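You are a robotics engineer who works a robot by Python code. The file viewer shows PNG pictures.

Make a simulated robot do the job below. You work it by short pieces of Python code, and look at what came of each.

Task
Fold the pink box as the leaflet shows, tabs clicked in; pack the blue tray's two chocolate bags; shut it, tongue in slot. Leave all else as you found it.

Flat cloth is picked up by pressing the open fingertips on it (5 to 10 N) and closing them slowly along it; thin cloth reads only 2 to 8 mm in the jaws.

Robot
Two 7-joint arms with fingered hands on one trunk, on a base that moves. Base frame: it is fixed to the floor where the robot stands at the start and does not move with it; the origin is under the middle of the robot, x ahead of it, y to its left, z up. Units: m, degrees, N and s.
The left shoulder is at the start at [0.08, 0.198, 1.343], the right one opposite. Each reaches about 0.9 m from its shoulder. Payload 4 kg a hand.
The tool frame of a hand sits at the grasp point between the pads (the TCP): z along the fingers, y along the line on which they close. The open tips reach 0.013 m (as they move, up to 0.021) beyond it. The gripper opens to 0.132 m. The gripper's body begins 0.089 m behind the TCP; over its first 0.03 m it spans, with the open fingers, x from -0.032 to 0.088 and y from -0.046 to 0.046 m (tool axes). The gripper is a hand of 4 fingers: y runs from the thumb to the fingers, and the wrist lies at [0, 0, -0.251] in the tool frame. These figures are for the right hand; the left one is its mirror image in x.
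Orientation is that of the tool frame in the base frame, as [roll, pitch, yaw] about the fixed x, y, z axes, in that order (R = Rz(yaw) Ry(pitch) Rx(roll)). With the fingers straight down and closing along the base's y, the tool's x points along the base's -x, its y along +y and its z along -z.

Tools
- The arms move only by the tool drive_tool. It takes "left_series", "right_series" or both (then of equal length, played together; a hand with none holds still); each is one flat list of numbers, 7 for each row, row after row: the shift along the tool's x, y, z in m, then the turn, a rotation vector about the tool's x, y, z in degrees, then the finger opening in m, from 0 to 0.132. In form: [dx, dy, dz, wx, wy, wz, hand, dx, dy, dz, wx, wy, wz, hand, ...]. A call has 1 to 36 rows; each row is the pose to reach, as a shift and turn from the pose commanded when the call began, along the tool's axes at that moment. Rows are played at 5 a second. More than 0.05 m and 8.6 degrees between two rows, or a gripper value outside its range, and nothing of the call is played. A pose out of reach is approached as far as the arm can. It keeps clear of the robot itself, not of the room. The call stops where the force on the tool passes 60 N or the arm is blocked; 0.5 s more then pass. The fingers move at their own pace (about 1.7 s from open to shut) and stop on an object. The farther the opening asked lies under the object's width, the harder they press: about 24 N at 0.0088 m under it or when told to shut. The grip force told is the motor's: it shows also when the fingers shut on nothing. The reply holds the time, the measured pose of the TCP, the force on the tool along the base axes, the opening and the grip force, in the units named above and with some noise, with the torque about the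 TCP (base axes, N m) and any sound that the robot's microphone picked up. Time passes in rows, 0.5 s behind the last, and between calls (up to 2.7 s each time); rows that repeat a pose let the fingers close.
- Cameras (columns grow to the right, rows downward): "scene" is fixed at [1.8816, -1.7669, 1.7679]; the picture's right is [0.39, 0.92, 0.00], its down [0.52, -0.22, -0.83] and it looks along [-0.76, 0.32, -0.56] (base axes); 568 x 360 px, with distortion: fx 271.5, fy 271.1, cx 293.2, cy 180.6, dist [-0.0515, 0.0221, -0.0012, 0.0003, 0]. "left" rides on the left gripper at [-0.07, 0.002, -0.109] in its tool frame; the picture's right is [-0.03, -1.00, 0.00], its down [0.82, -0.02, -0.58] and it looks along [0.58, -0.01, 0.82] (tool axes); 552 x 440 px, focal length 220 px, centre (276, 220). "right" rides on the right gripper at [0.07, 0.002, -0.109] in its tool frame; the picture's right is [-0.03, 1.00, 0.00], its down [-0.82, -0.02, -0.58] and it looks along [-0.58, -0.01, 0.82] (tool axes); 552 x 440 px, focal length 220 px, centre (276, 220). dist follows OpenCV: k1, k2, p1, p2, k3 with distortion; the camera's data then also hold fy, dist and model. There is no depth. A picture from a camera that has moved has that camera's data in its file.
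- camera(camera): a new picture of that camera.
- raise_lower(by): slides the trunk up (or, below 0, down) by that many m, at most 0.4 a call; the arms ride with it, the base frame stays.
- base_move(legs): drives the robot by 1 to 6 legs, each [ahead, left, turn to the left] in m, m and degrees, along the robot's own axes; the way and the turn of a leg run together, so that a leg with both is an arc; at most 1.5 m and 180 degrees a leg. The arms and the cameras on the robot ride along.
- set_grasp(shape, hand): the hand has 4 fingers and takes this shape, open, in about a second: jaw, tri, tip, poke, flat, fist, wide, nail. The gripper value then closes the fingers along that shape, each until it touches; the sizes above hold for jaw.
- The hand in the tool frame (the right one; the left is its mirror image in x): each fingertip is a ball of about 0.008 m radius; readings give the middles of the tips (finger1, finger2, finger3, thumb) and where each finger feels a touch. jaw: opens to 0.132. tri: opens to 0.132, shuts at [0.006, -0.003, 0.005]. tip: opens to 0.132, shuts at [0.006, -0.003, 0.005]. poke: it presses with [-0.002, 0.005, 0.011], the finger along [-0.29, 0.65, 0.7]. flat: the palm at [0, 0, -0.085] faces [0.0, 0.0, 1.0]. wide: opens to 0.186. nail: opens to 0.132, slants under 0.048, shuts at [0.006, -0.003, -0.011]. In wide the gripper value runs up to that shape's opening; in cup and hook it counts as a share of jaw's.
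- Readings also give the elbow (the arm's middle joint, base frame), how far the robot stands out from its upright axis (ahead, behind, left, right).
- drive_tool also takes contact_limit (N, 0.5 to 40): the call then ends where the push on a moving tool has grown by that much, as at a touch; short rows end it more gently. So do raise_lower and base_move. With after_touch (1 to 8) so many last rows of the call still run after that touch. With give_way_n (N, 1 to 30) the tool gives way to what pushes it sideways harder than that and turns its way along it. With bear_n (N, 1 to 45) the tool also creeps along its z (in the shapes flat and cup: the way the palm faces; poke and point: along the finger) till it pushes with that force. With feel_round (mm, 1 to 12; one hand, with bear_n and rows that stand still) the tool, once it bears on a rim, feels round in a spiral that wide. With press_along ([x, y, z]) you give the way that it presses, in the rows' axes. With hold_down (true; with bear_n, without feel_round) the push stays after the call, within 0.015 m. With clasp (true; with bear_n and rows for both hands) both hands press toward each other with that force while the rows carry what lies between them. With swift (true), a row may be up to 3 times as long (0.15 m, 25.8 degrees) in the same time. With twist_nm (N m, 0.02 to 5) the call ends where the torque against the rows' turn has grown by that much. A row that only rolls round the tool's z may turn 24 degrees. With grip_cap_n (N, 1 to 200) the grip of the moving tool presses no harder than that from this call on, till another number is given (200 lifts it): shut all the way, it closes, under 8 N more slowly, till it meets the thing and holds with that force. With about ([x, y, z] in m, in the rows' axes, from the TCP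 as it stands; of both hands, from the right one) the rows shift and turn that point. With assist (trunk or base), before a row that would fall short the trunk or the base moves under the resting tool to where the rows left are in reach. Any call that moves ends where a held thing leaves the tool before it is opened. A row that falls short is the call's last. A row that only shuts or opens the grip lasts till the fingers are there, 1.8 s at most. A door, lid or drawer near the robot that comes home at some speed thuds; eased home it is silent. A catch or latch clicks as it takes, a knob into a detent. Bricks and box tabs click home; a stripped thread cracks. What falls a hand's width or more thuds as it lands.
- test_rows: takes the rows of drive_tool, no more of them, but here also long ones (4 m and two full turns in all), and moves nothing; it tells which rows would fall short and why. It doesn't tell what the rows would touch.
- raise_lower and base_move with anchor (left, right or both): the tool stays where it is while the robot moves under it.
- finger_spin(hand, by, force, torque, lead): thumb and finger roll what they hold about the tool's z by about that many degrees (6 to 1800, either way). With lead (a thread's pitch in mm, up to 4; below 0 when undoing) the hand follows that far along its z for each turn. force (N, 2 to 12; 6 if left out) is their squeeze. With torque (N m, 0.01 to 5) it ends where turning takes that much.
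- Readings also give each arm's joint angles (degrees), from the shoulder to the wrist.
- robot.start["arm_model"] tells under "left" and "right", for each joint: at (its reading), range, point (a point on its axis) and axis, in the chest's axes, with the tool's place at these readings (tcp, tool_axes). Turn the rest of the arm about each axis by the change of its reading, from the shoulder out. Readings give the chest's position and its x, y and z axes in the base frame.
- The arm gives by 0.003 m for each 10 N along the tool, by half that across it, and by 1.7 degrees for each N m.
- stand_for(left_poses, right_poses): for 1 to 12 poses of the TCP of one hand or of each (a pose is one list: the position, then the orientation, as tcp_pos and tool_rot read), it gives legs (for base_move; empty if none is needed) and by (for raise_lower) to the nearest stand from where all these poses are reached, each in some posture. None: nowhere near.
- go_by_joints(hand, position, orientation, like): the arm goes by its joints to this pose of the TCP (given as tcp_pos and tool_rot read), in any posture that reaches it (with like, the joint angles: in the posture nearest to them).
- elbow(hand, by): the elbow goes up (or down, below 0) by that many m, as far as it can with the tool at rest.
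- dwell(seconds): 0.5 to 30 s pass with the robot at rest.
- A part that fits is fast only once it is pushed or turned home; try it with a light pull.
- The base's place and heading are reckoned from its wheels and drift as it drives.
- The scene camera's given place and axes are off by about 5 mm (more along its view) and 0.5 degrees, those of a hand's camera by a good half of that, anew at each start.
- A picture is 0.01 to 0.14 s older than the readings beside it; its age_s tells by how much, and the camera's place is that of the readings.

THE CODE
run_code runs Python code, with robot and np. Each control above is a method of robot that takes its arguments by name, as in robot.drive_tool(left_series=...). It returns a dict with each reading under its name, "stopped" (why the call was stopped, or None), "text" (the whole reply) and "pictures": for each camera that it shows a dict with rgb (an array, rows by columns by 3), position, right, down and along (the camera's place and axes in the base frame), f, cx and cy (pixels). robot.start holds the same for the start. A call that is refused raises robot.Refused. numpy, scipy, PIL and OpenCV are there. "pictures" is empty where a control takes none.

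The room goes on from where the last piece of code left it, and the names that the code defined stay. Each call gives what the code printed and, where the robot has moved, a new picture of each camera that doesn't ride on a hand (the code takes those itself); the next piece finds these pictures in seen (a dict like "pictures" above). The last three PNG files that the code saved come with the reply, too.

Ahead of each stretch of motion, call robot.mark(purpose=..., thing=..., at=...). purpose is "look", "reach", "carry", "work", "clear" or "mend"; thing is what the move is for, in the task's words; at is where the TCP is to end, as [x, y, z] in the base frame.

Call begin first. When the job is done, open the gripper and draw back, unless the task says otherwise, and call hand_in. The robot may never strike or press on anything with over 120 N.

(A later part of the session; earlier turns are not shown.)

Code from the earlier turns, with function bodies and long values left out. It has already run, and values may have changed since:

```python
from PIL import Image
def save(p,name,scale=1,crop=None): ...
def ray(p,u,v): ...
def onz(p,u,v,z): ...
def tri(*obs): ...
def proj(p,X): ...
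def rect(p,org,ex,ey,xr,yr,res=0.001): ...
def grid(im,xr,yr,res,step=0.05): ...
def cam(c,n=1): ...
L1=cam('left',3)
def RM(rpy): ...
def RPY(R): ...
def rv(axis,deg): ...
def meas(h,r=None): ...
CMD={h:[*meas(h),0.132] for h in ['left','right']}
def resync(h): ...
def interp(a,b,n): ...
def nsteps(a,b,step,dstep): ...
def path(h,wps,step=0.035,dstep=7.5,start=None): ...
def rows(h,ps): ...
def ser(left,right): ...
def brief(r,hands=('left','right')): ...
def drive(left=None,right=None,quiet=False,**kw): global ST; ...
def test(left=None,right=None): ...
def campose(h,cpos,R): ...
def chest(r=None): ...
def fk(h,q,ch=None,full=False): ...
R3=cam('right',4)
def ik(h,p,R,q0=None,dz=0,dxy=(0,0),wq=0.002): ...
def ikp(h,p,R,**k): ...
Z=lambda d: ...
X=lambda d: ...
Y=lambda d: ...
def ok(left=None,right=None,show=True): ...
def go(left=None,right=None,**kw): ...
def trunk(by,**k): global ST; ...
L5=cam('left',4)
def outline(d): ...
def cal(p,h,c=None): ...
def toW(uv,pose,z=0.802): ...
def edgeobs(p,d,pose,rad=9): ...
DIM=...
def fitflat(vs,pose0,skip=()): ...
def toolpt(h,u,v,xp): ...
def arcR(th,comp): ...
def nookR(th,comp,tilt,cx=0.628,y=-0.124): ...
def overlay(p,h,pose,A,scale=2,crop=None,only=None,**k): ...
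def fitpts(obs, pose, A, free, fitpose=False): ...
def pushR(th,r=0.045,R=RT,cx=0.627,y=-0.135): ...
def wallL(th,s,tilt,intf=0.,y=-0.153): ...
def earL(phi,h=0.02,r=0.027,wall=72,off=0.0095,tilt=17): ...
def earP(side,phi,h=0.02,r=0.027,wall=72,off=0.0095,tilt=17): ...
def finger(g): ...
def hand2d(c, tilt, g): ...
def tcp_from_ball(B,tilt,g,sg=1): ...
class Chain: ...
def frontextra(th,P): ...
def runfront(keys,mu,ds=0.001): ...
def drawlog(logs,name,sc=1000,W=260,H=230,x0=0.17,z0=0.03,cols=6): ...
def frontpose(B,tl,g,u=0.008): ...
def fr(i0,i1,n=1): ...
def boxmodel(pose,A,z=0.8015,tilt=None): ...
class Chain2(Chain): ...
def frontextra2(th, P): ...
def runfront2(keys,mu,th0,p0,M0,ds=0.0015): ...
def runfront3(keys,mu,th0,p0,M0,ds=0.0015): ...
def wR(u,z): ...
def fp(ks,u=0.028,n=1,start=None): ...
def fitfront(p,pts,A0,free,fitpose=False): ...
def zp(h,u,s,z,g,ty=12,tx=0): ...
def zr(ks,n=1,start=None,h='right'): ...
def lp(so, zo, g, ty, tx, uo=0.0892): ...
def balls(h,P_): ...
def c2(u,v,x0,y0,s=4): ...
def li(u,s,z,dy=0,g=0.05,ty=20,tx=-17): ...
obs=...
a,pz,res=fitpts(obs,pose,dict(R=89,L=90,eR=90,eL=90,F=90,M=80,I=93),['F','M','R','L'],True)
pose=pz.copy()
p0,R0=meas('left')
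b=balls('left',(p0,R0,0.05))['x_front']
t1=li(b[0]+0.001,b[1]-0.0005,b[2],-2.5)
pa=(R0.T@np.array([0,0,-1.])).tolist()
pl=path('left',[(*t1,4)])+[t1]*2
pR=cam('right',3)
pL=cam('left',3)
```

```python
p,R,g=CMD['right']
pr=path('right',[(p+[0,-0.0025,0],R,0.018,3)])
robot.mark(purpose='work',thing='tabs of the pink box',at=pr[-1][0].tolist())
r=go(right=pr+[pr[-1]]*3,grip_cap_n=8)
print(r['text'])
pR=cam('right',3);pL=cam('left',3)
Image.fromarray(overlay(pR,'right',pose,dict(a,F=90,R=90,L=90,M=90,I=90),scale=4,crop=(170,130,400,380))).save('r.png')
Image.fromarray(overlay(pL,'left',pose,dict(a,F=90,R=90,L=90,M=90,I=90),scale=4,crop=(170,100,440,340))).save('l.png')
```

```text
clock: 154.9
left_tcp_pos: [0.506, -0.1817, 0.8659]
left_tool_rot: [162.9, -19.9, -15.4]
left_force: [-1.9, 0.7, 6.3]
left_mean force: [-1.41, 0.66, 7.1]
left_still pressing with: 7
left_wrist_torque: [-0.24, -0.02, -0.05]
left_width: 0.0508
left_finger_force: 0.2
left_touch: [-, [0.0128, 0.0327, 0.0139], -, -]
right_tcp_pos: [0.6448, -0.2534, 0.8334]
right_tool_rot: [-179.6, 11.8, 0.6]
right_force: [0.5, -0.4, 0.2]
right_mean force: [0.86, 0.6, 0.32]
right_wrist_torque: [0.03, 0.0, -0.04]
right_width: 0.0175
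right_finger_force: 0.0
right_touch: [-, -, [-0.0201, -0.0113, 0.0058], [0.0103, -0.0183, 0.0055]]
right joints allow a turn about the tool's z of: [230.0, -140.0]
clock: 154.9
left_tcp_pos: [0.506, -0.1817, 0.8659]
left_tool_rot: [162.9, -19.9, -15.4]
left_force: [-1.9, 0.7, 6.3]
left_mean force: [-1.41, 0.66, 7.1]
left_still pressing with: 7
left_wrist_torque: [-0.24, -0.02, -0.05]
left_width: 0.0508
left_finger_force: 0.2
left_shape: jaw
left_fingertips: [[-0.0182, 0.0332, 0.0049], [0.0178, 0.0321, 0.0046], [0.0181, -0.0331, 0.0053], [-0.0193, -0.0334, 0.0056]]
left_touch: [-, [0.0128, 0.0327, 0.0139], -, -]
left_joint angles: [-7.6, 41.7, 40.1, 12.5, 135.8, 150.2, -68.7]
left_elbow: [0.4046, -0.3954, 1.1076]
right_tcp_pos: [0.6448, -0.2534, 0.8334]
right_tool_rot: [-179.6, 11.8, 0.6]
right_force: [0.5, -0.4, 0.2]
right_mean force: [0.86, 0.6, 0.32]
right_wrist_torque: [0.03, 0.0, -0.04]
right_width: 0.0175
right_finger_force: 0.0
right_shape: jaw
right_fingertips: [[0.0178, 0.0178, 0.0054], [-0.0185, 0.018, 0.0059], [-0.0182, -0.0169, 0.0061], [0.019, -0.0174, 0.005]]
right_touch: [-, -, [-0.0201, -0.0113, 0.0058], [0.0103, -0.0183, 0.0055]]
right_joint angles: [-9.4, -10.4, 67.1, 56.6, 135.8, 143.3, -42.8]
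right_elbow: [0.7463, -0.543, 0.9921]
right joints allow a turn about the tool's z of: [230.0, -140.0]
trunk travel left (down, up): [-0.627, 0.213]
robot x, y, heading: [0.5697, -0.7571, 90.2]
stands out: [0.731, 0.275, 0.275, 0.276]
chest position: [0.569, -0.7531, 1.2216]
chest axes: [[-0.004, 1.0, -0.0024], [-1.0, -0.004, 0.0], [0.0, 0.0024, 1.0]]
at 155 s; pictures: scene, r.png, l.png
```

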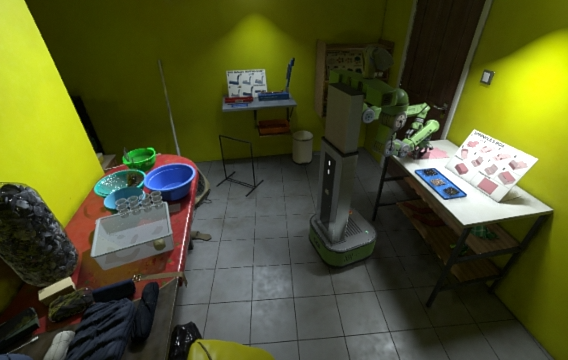

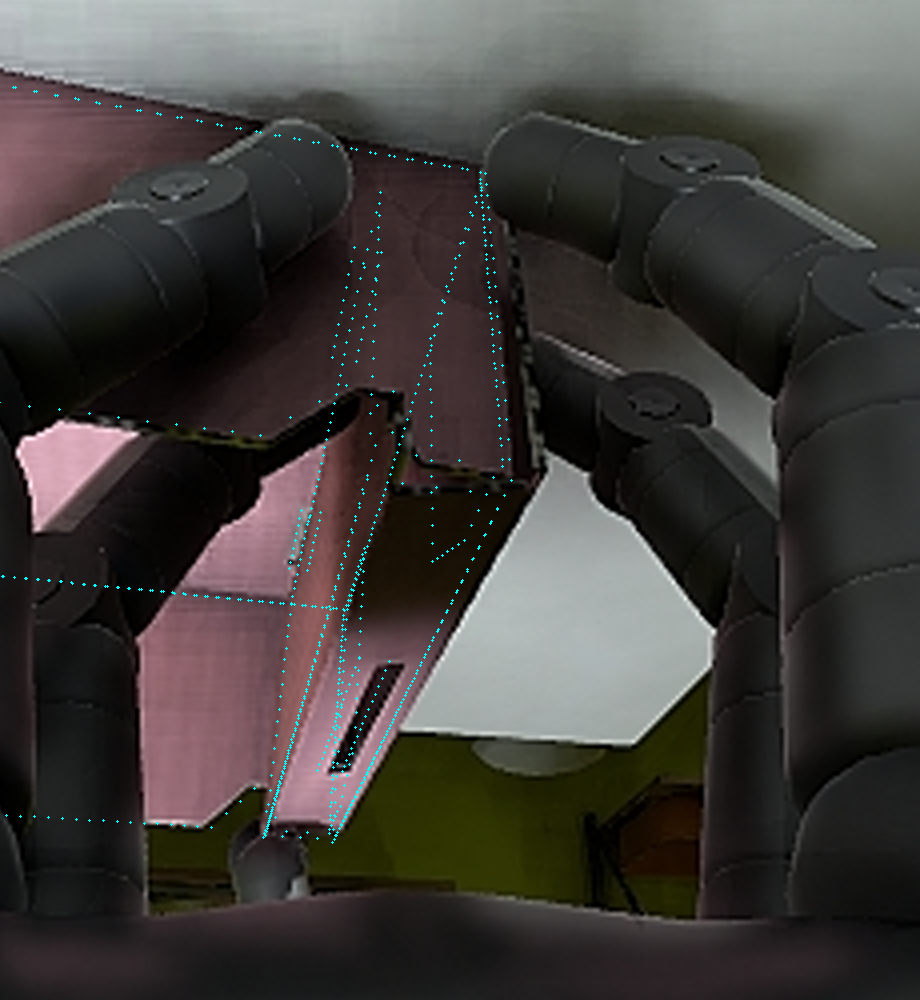

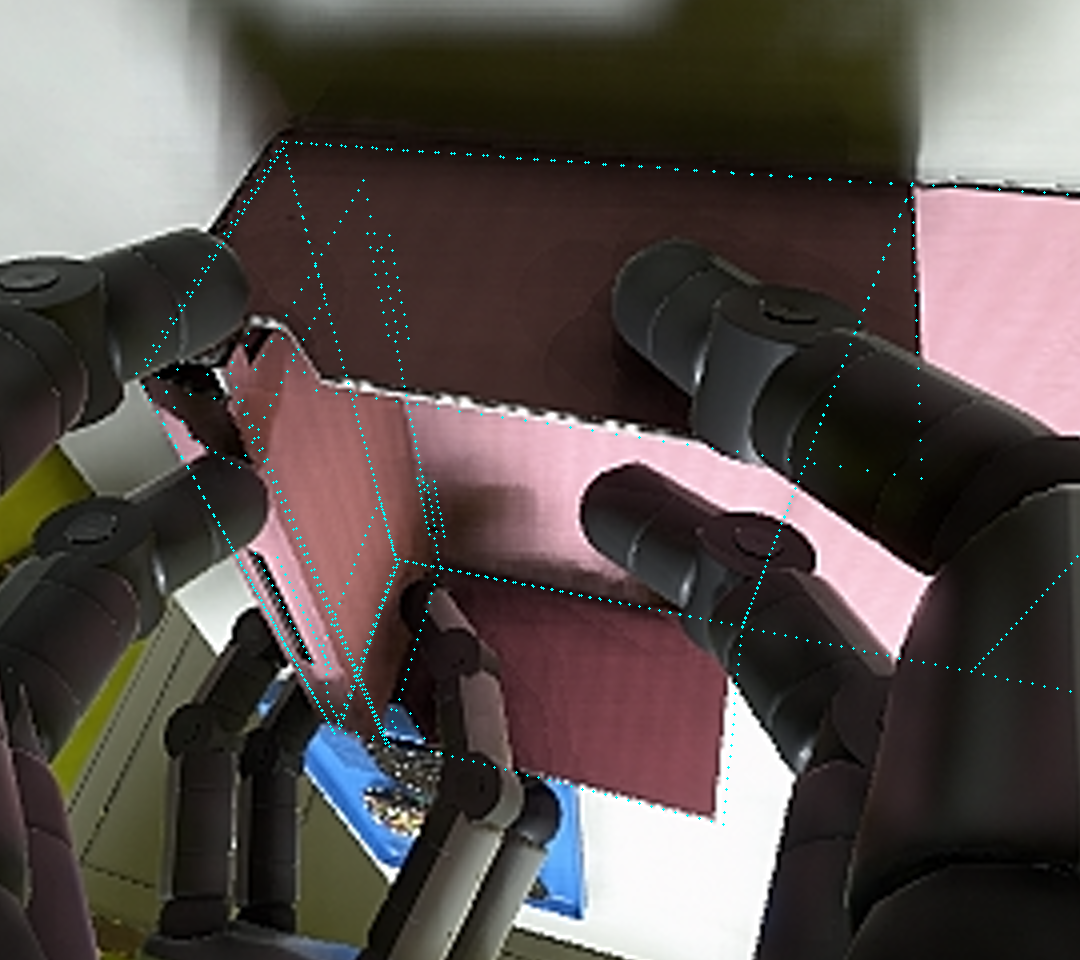

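```python
pR=cam('right',8);pL=cam('left',8)
def enh(p,crop,s,gam=0.7):
    im=Image.fromarray((255*(p['rgb']/255.)**gam).astype(np.uint8)).crop(crop)
    return im.resize((im.width*s,im.height*s),Image.BICUBIC)
enh(pR,(220,215,310,300),12).save('r.png');enh(pL,(245,185,305,260),14).save('l.png')
Image.fromarray(overlay(pR,'right',pose,dict(a,F=90,R=90,L=90,M=90,I=90),scale=12,crop=(220,215,310,300))).save('s.png')
```

```text
at 155 s; pictures: r.png, l.png, s.png
```

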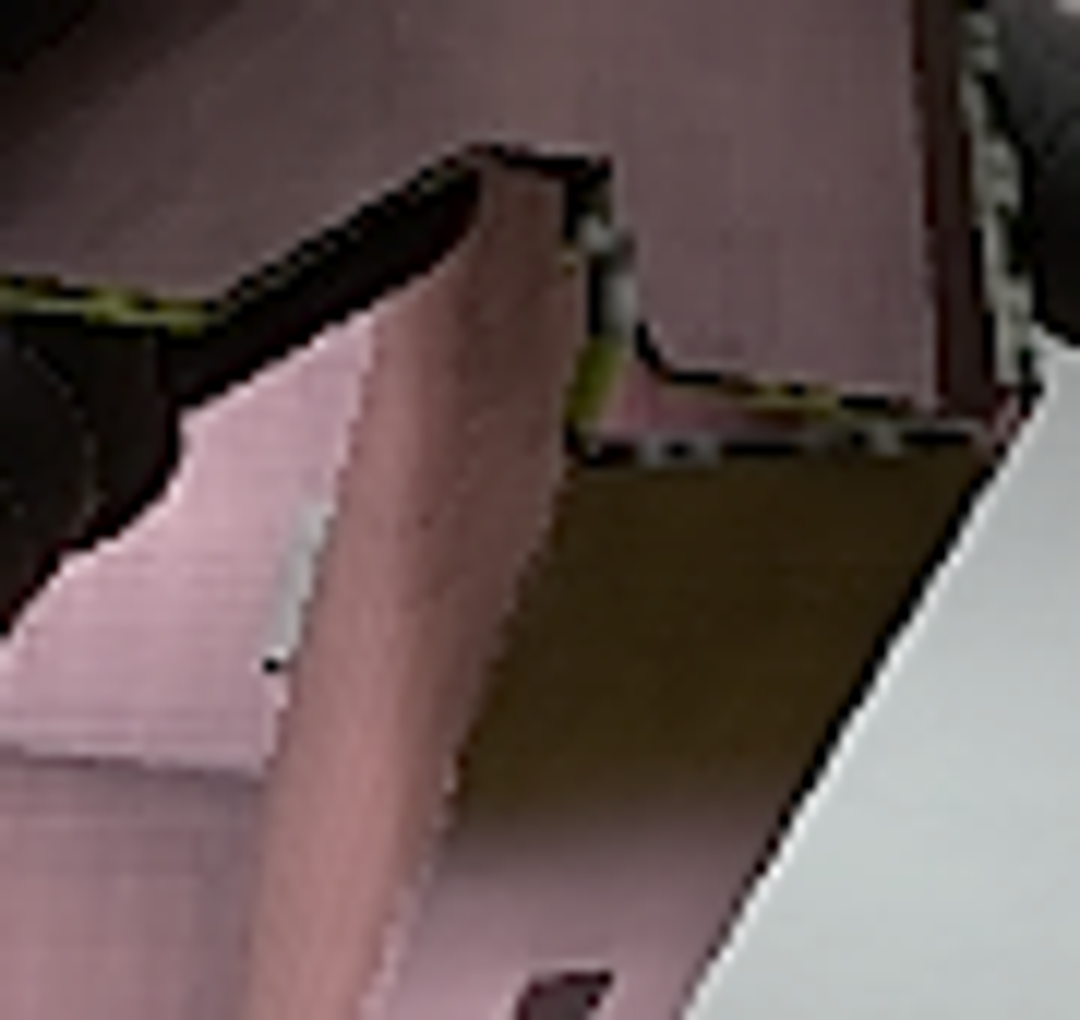

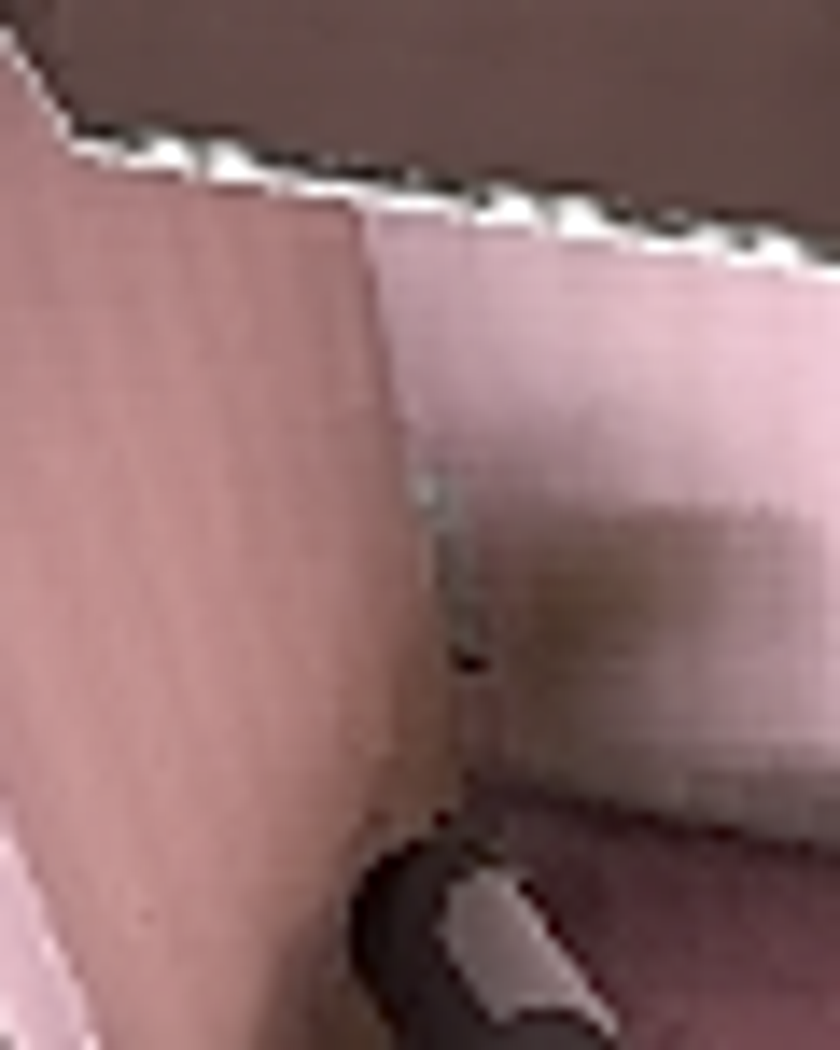

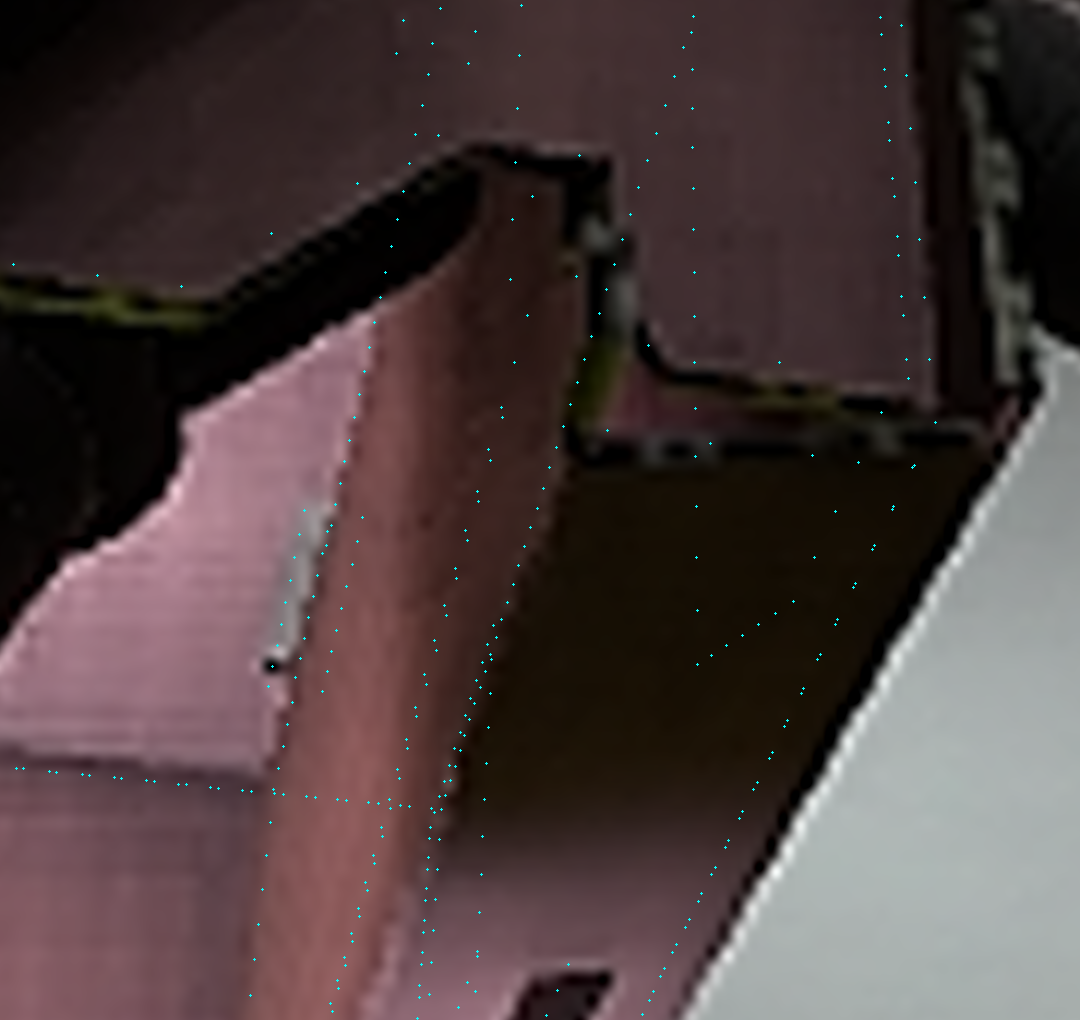

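```python
p,R,g=CMD['right']
pr=path('right',[(p+[0.0003,0.002,0],R,0.018,2)])
r=go(right=pr+[pr[-1]]*1)
p0,R0=meas('left');resync('left')
t=(p0,R0,0.05);pa=(R0.T@np.array([0,0,-1.])).tolist()
robot.mark(purpose='work',thing='tabs of the pink box',at=(p0-[0,0,0.002]).tolist())
r=drive(left=[t]*6,bear_n=14,press_along=pa,hold_down=True)
print(balls('left',(*meas('left'),0.05)));print([k for k in r])
pR=cam('right',8);pL=cam('left',8)
enh(pR,(220,215,310,300),12).save('r.png');enh(pL,(200,165,305,260),10).save('l.png')
```

```text
clock: 156.0
left_tcp_pos: [0.5061, -0.1817, 0.8658]
left_tool_rot: [162.9, -19.8, -15.4]
left_force: [-1.7, 0.8, 5.8]
left_still pressing with: 7
left_wrist_torque: [-0.25, -0.02, -0.02]
left_width: 0.0496
left_finger_force: 0.0
left_touch: [-, [0.0145, 0.0325, 0.0137], -, [-0.0122, -0.0349, 0.0128]]
right_tcp_pos: [0.6441, -0.2515, 0.8327]
right_tool_rot: [-179.7, 11.8, 0.6]
right_force: [1.5, -0.7, -0.4]
right_wrist_torque: [0.0, -0.01, -0.07]
right_width: 0.0171
right_finger_force: 0.1
right_touch: [-, [-0.0169, 0.0121, 0.0051], [-0.0197, -0.0096, 0.0046], [0.0115, -0.018, 0.0082]]
right joints allow a turn about the tool's z of: [230.0, -140.0]
resync left
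clock: 157.6
left_tcp_pos: [0.5069, -0.1814, 0.8644]
left_tool_rot: [162.7, -20.2, -15.4]
left_force: [-1.4, 1.9, 14.0]
left_mean force: [-1.79, 1.03, 12.64]
left_still pressing with: 14
left_wrist_torque: [-0.58, -0.06, -0.03]
left_width: 0.0515
left_finger_force: 0.1
left_touch: [-, [0.0139, 0.0356, 0.0141], -, -]
right_tcp_pos: [0.6439, -0.2518, 0.833]
right_tool_rot: [-179.6, 11.8, 0.7]
right_force: [0.3, -0.2, 0.1]
right_mean force: [1.5, -0.72, -0.68]
right_wrist_torque: [0.03, 0.01, -0.02]
right_width: 0.0175
right_finger_force: 0.0
right_touch: [-, [-0.0169, 0.0111, 0.0054], [-0.0201, -0.0098, 0.0063], [0.0105, -0.0186, 0.006]]
left joints allow a turn about the tool's z of: [110.0, -250.0]
{'x_front': array([-0.0618,  0.017 ,  0.0743]), 'nx_front': array([-0.0955,  0.0185,  0.0619]), 'x_far': array([-0.0522,  0.0796,  0.0559]), 'nx_far': array([-0.086 ,  0.0811,  0.0435])}
['stopped', 'text', 'clock', 'left_tcp_pos', 'left_tool_rot', 'left_force', 'left_mean force', 'left_still pressing with', 'left_wrist_torque', 'left_width', 'left_finger_force', 'left_shape', 'left_fingertips', 'left_touch', 'left_joint angles', 'left_elbow', 'right_tcp_pos', 'right_tool_rot', 'right_force', 'right_mean force', 'right_wrist_torque', 'right_width', 'right_finger_force', 'right_shape', 'right_fingertips', 'right_touch', 'right_joint angles', 'right_elbow', "left joints allow a turn about the tool's z of", 'trunk travel left (down, up)', 'robot x, y, heading', 'stands out', 'chest position', 'chest axes', 'pictures']
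at 158 s; pictures: scene, r.png, l.png
```

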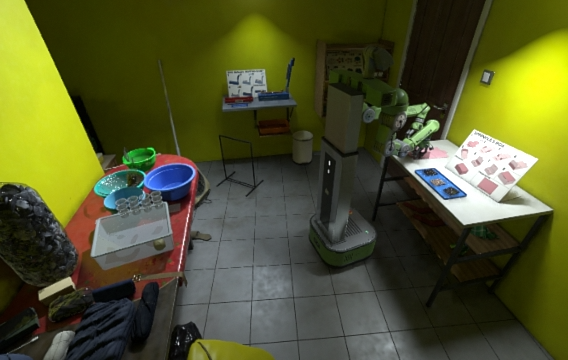

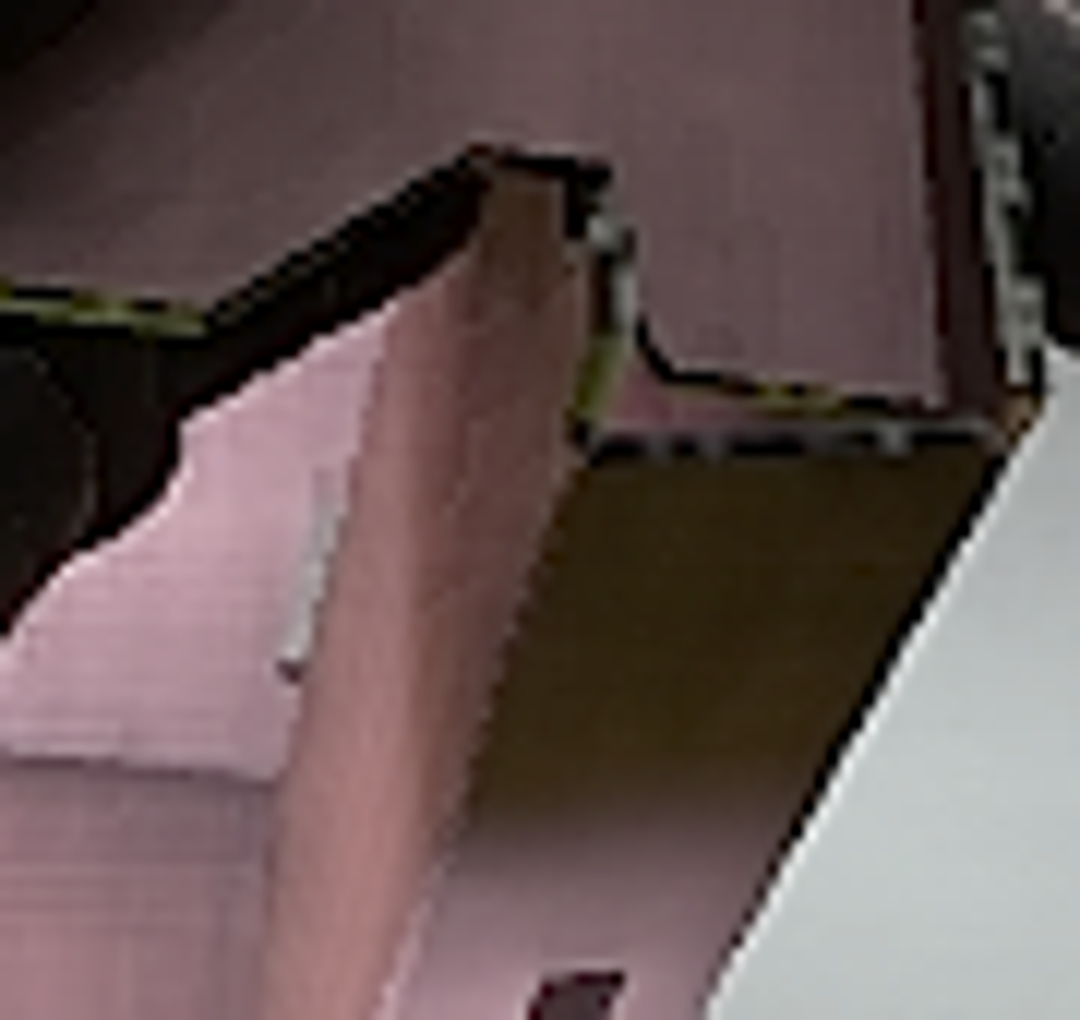

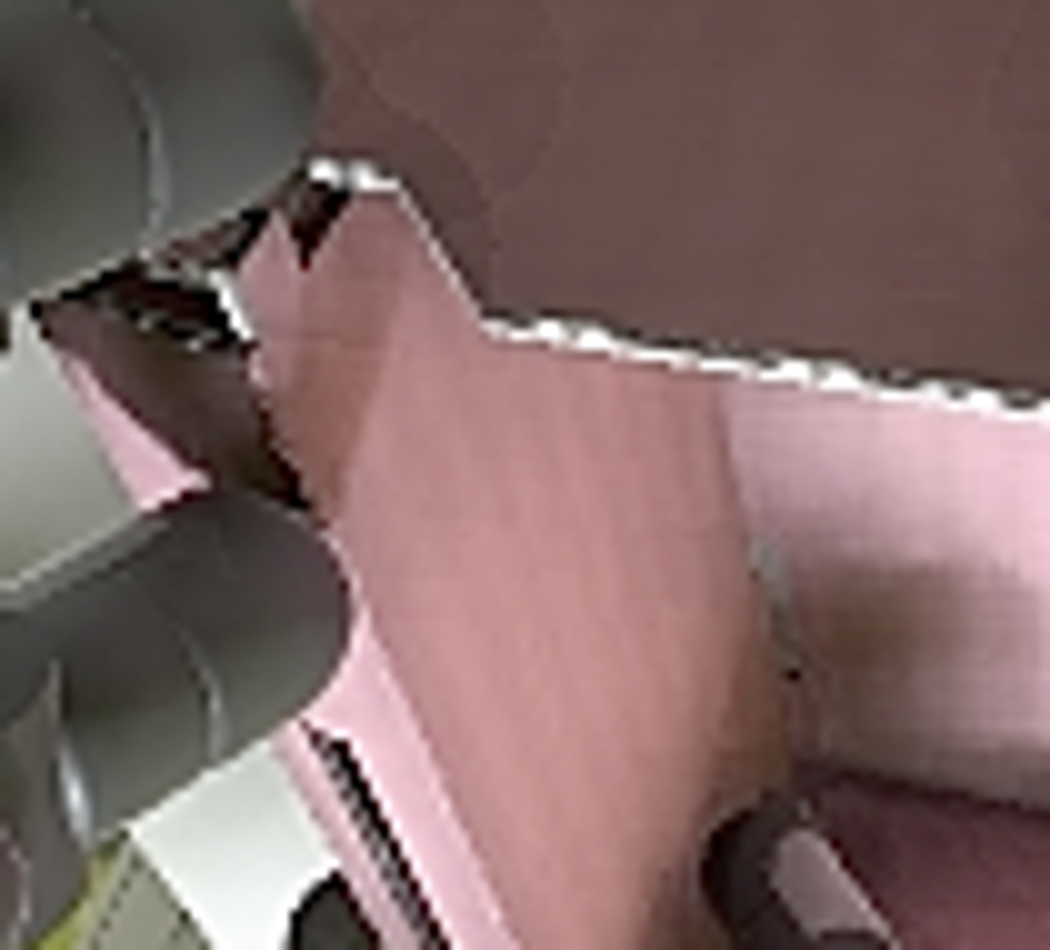

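```python
p0,R0=meas('left');resync('left')
vv=np.array([-np.sin(pose[2]),np.cos(pose[2]),0])
t=(p0+0.003*vv,R0,0.05);pa=(R0.T@np.array([0,0,-1.])).tolist()
r=drive(left=path('left',[(*t,4)])+[t]*2,bear_n=14,press_along=pa,hold_down=True)
print(balls('left',(*meas('left'),0.05)))
pR=cam('right',8);pL=cam('left',8)
enh(pR,(220,215,310,300),12).save('r.png');enh(pL,(200,165,305,260),10).save('l.png')
```

```text
resync left
clock: 159.3
left_tcp_pos: [0.5071, -0.1798, 0.8644]
left_tool_rot: [162.4, -20.2, -15.2]
left_force: [-2.0, -3.3, 14.2]
left_mean force: [-2.22, -1.71, 13.97]
left_still pressing with: 14
left_wrist_torque: [-0.54, -0.06, -0.03]
left_width: 0.0516
left_finger_force: 0.0
left_touch: [-, [0.0138, 0.0355, 0.0143], -, [-0.0128, -0.0361, 0.0129]]
right_tcp_pos: [0.6441, -0.2521, 0.8333]
right_tool_rot: [-179.6, 11.8, 0.6]
right_force: [0.7, 0.0, -1.1]
right_mean force: [1.2, -0.41, -0.97]
right_wrist_torque: [0.02, 0.03, 0.01]
right_width: 0.0173
right_finger_force: 0.1
right_touch: [-, [-0.0167, 0.0099, 0.0049], [-0.0203, -0.0106, 0.0057], [0.0113, -0.0187, 0.0069]]
left joints allow a turn about the tool's z of: [110.0, -250.0]
{'x_front': array([-0.0619,  0.0187,  0.0745]), 'nx_front': array([-0.0956,  0.02  ,  0.0621]), 'x_far': array([-0.0524,  0.0812,  0.0558]), 'nx_far': array([-0.0862,  0.0826,  0.0433])}
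at 159 s; pictures: scene, r.png, l.png
```

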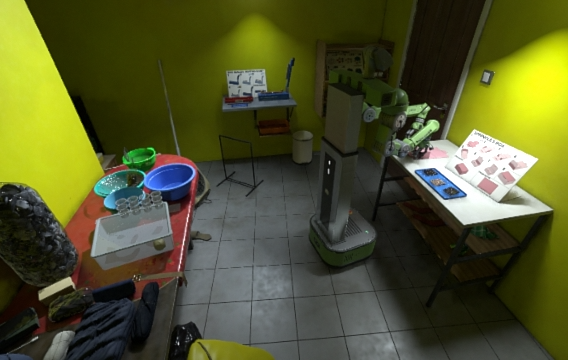

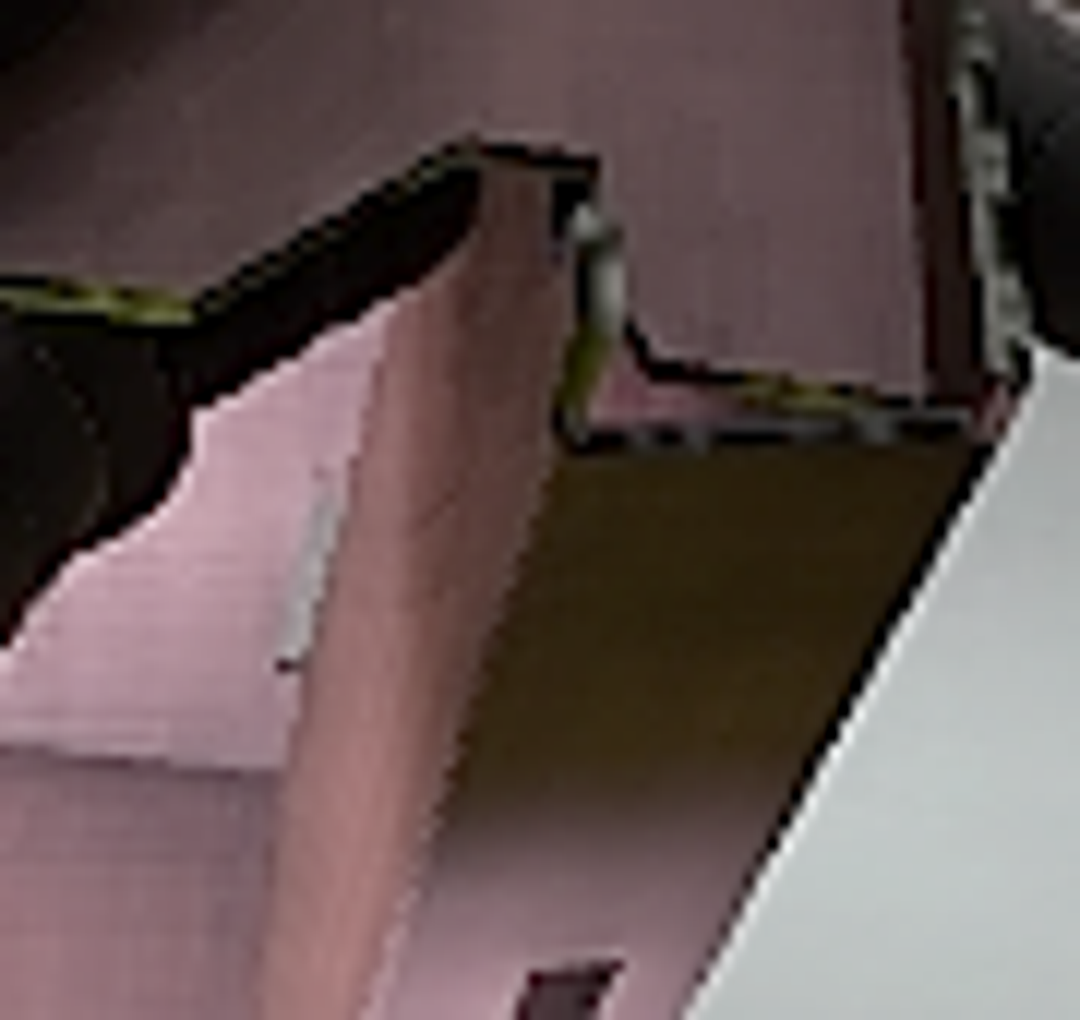

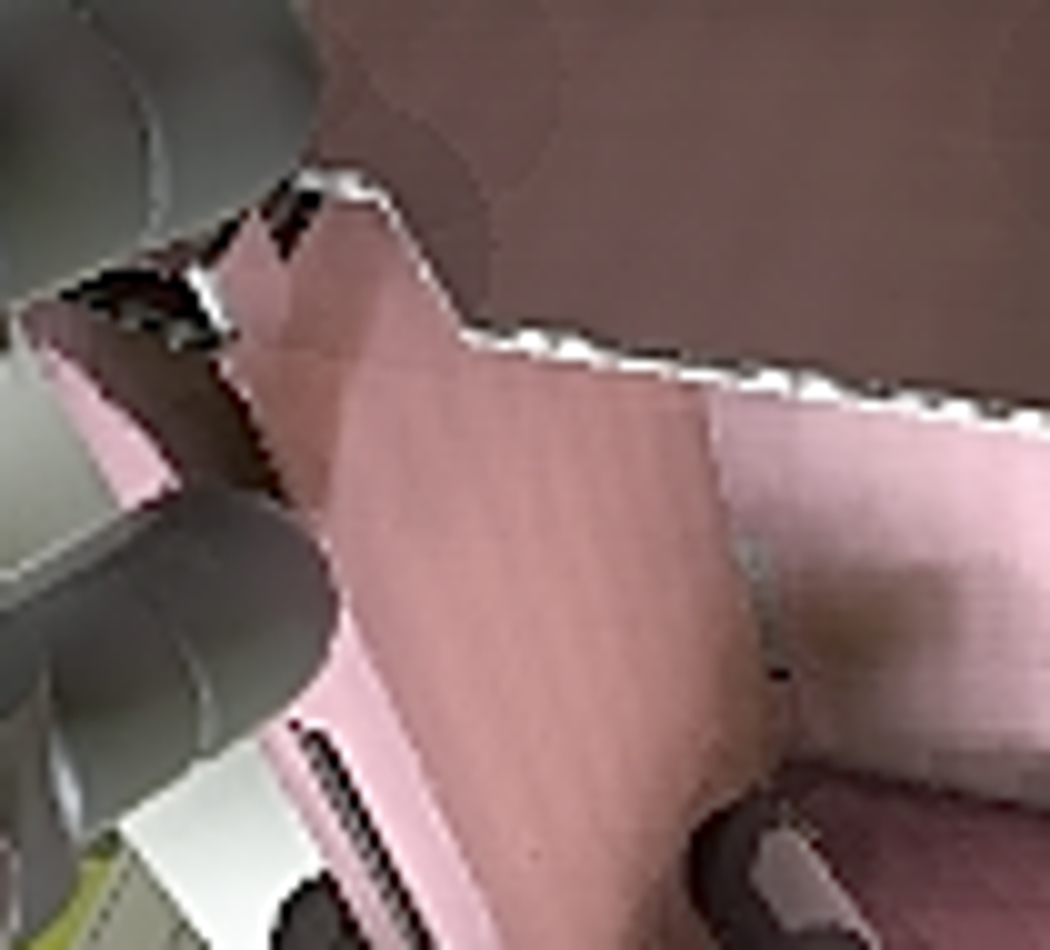

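```python
p,R,g=CMD['right']
pr=path('right',[(p+[0.0,-0.0005,0],R,0.0212,2)])
r=go(right=pr+[pr[-1]]*2)
print(r['right_fingertips'])
pR=cam('right',8);pL=cam('left',8)
enh(pR,(220,215,310,300),12).save('r.png');enh(pL,(200,165,305,260),10).save('l.png')
```

```text
clock: 160.7
left_tcp_pos: [0.507, -0.1802, 0.8644]
left_tool_rot: [162.4, -20.2, -15.2]
left_force: [-1.1, -4.2, 15.7]
left_mean force: [-1.41, -3.87, 14.86]
left_still pressing with: 14
left_wrist_torque: [-0.61, -0.07, -0.08]
left_width: 0.0512
left_finger_force: 0.1
left_touch: [-, [0.0141, 0.035, 0.014], -, -]
right_tcp_pos: [0.6442, -0.2526, 0.8329]
right_tool_rot: [-179.6, 11.8, 0.6]
right_force: [-0.3, 0.7, -0.5]
right_mean force: [0.53, 0.12, -0.06]
right_wrist_torque: [0.01, 0.01, -0.04]
right_width: 0.0224
right_finger_force: 0.0
right_touch: [-, -, [-0.0188, -0.0117, 0.0053], [0.0124, -0.0206, 0.007]]
right joints allow a turn about the tool's z of: [230.0, -140.0]
[[0.0178, 0.0181, 0.0047], [-0.0177, 0.0182, 0.0054], [-0.0182, -0.0188, 0.0055], [0.0191, -0.0193, 0.0057]]
at 161 s; pictures: scene, r.png, l.png
```

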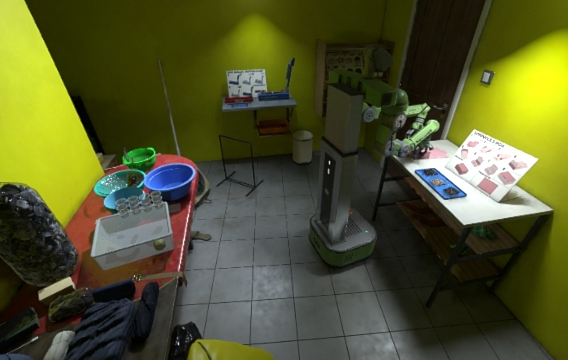

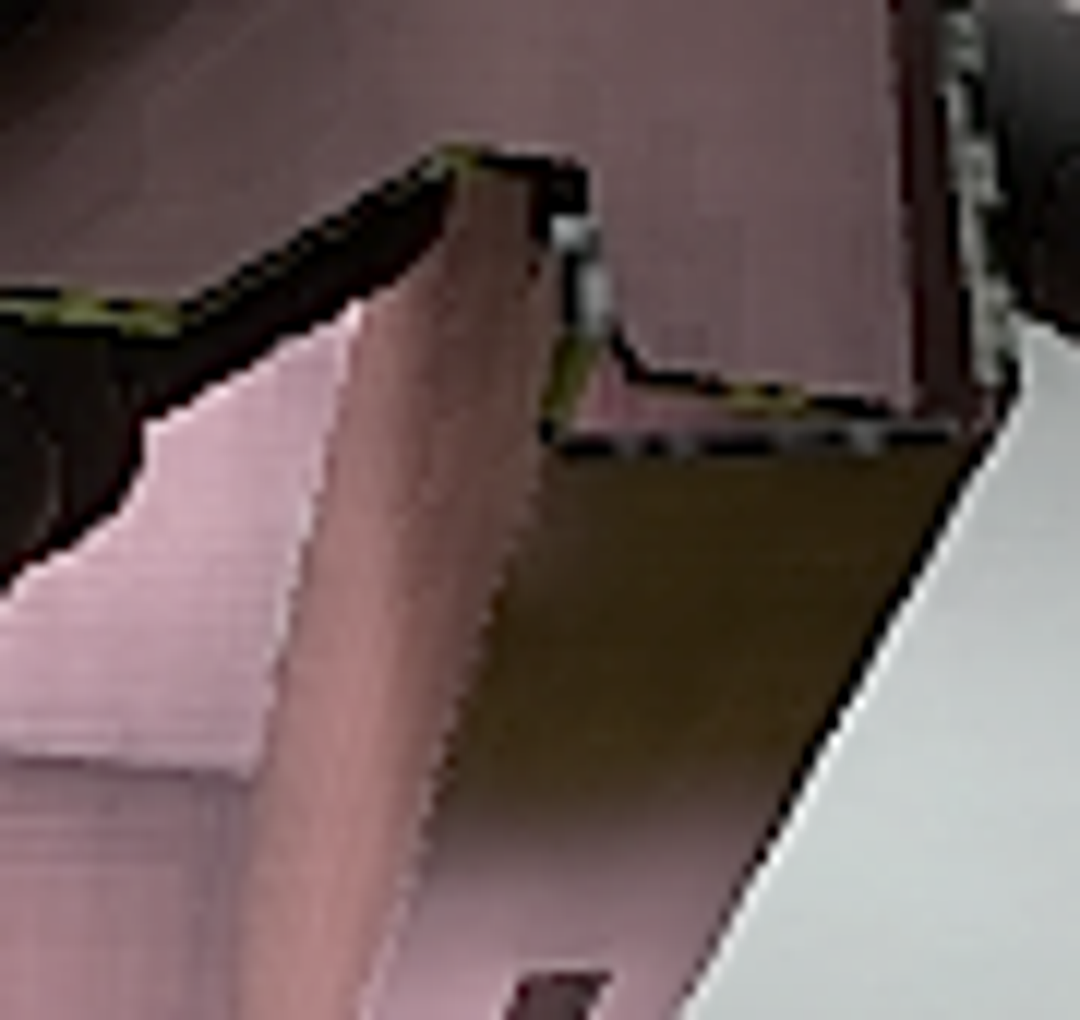

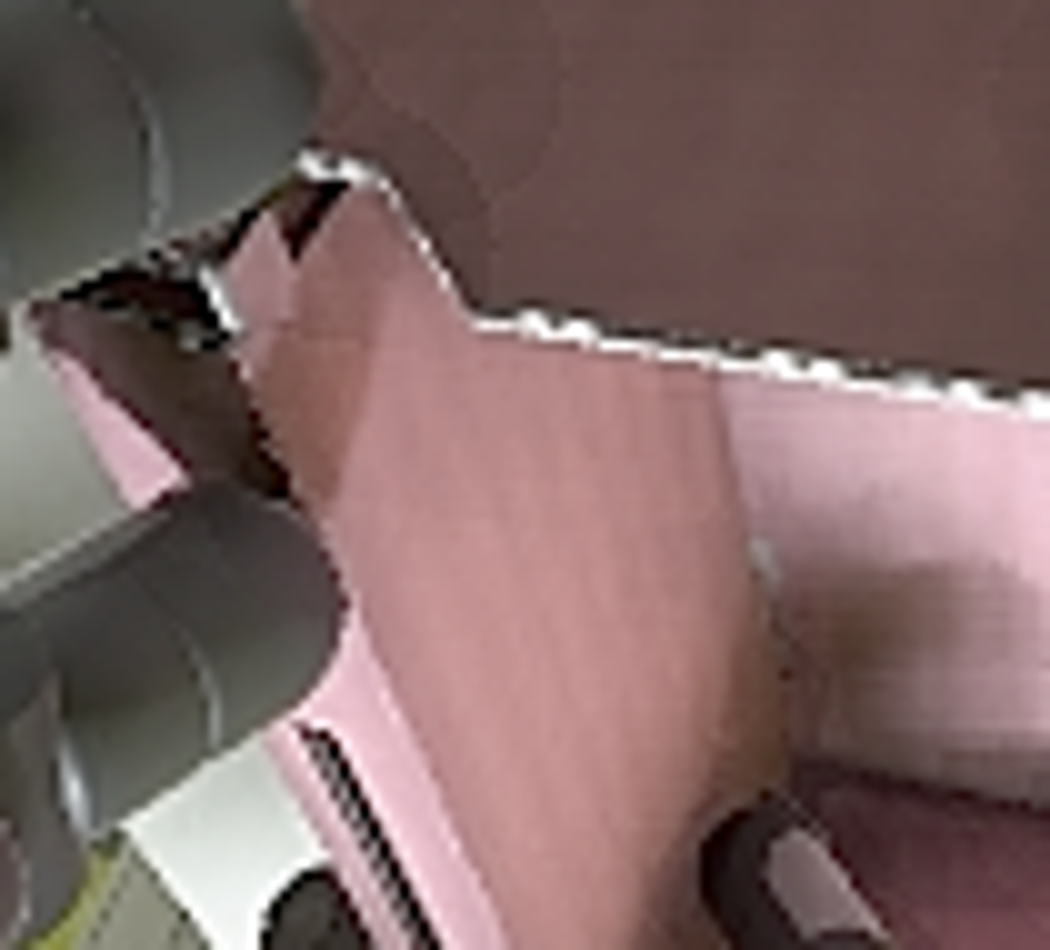

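```python
def onu(p,h,px,u):
    q=cal(p,h);d=ray(q,px) 
    return d
def boxc(P): 
    d=Z(-np.degrees(pose[2]))@(np.array(P)-[pose[0],pose[1],0.801]);return d+[0,DIM['D']/2,0]
def hit(p,h,px,axis,val):
    q=cal(p,h);o=boxc(q['position'])
    x=(px[0]-q['cx'])/q['f'];y=(px[1]-q['cy'])/q['f']
    d=Z(-np.degrees(pose[2]))@(q['along']+x*q['right']+y*q['down'])
    return o+d*(val-o[axis])/d[axis]
f12=lambda u,v:(220+u/12-0.5,215+v/12-0.5)
print(boxc(cal(pR,'right')['position']))
for n,px,us in [('rim front',(955,437),(0.0765,0.08)),('rim inner',(560,445),(0.0765,0.08)),('F top',(1000,385),(0.08,)),('wall front top',(910,405),(0.0805,)),('wall chamfer',(635,370),(0.0805,)),('notch bottom',(580,160),(0.0805,)),('notch bottom back',(450,150),(0.0805,)),('wall top',(180,305),(0.0805,)),('nub bottom',(570,225),(0.082,)),('nub top',(595,325),(0.082,))]:
    print(n,[np.round(hit(pR,'right',f12(*px),0,u),4).tolist() for u in us])
```

```text
[0.1618 0.03   0.1236]
rim front [[0.0765, -0.0003, 0.0611], [0.08, 0.0009, 0.0637]]
rim inner [[0.0765, 0.0161, 0.0638], [0.08, 0.0167, 0.0663]]
F top [[0.08, -0.0012, 0.0608]]
wall front top [[0.0805, 0.0029, 0.0628]]
wall chamfer [[0.0805, 0.0139, 0.0627]]
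notch bottom [[0.0805, 0.0163, 0.0524]]
notch bottom back [[0.0805, 0.0217, 0.0529]]
wall top [[0.0805, 0.0315, 0.0624]]
nub bottom [[0.082, 0.0169, 0.0572]]
nub top [[0.082, 0.0158, 0.062]]
at 161 s; pictures: none, as the robot has not moved
```

```python
im=rect(cal(L5,'left'),[0,0,0.802],[1,0,0],[0,1,0],(0.42,0.76),(-0.34,-0.10),0.0003)
Image.fromarray(im).save('l.png')
im=rect(cal(L1,'left'),[0,0,0.802],[1,0,0],[0,1,0],(0.42,0.76),(-0.34,-0.10),0.0003)
Image.fromarray(im).save('r.png')
save(R3,'s.png',3,(100,60,460,330))
```

```text
at 161 s; pictures: l.png, r.png, s.png
```

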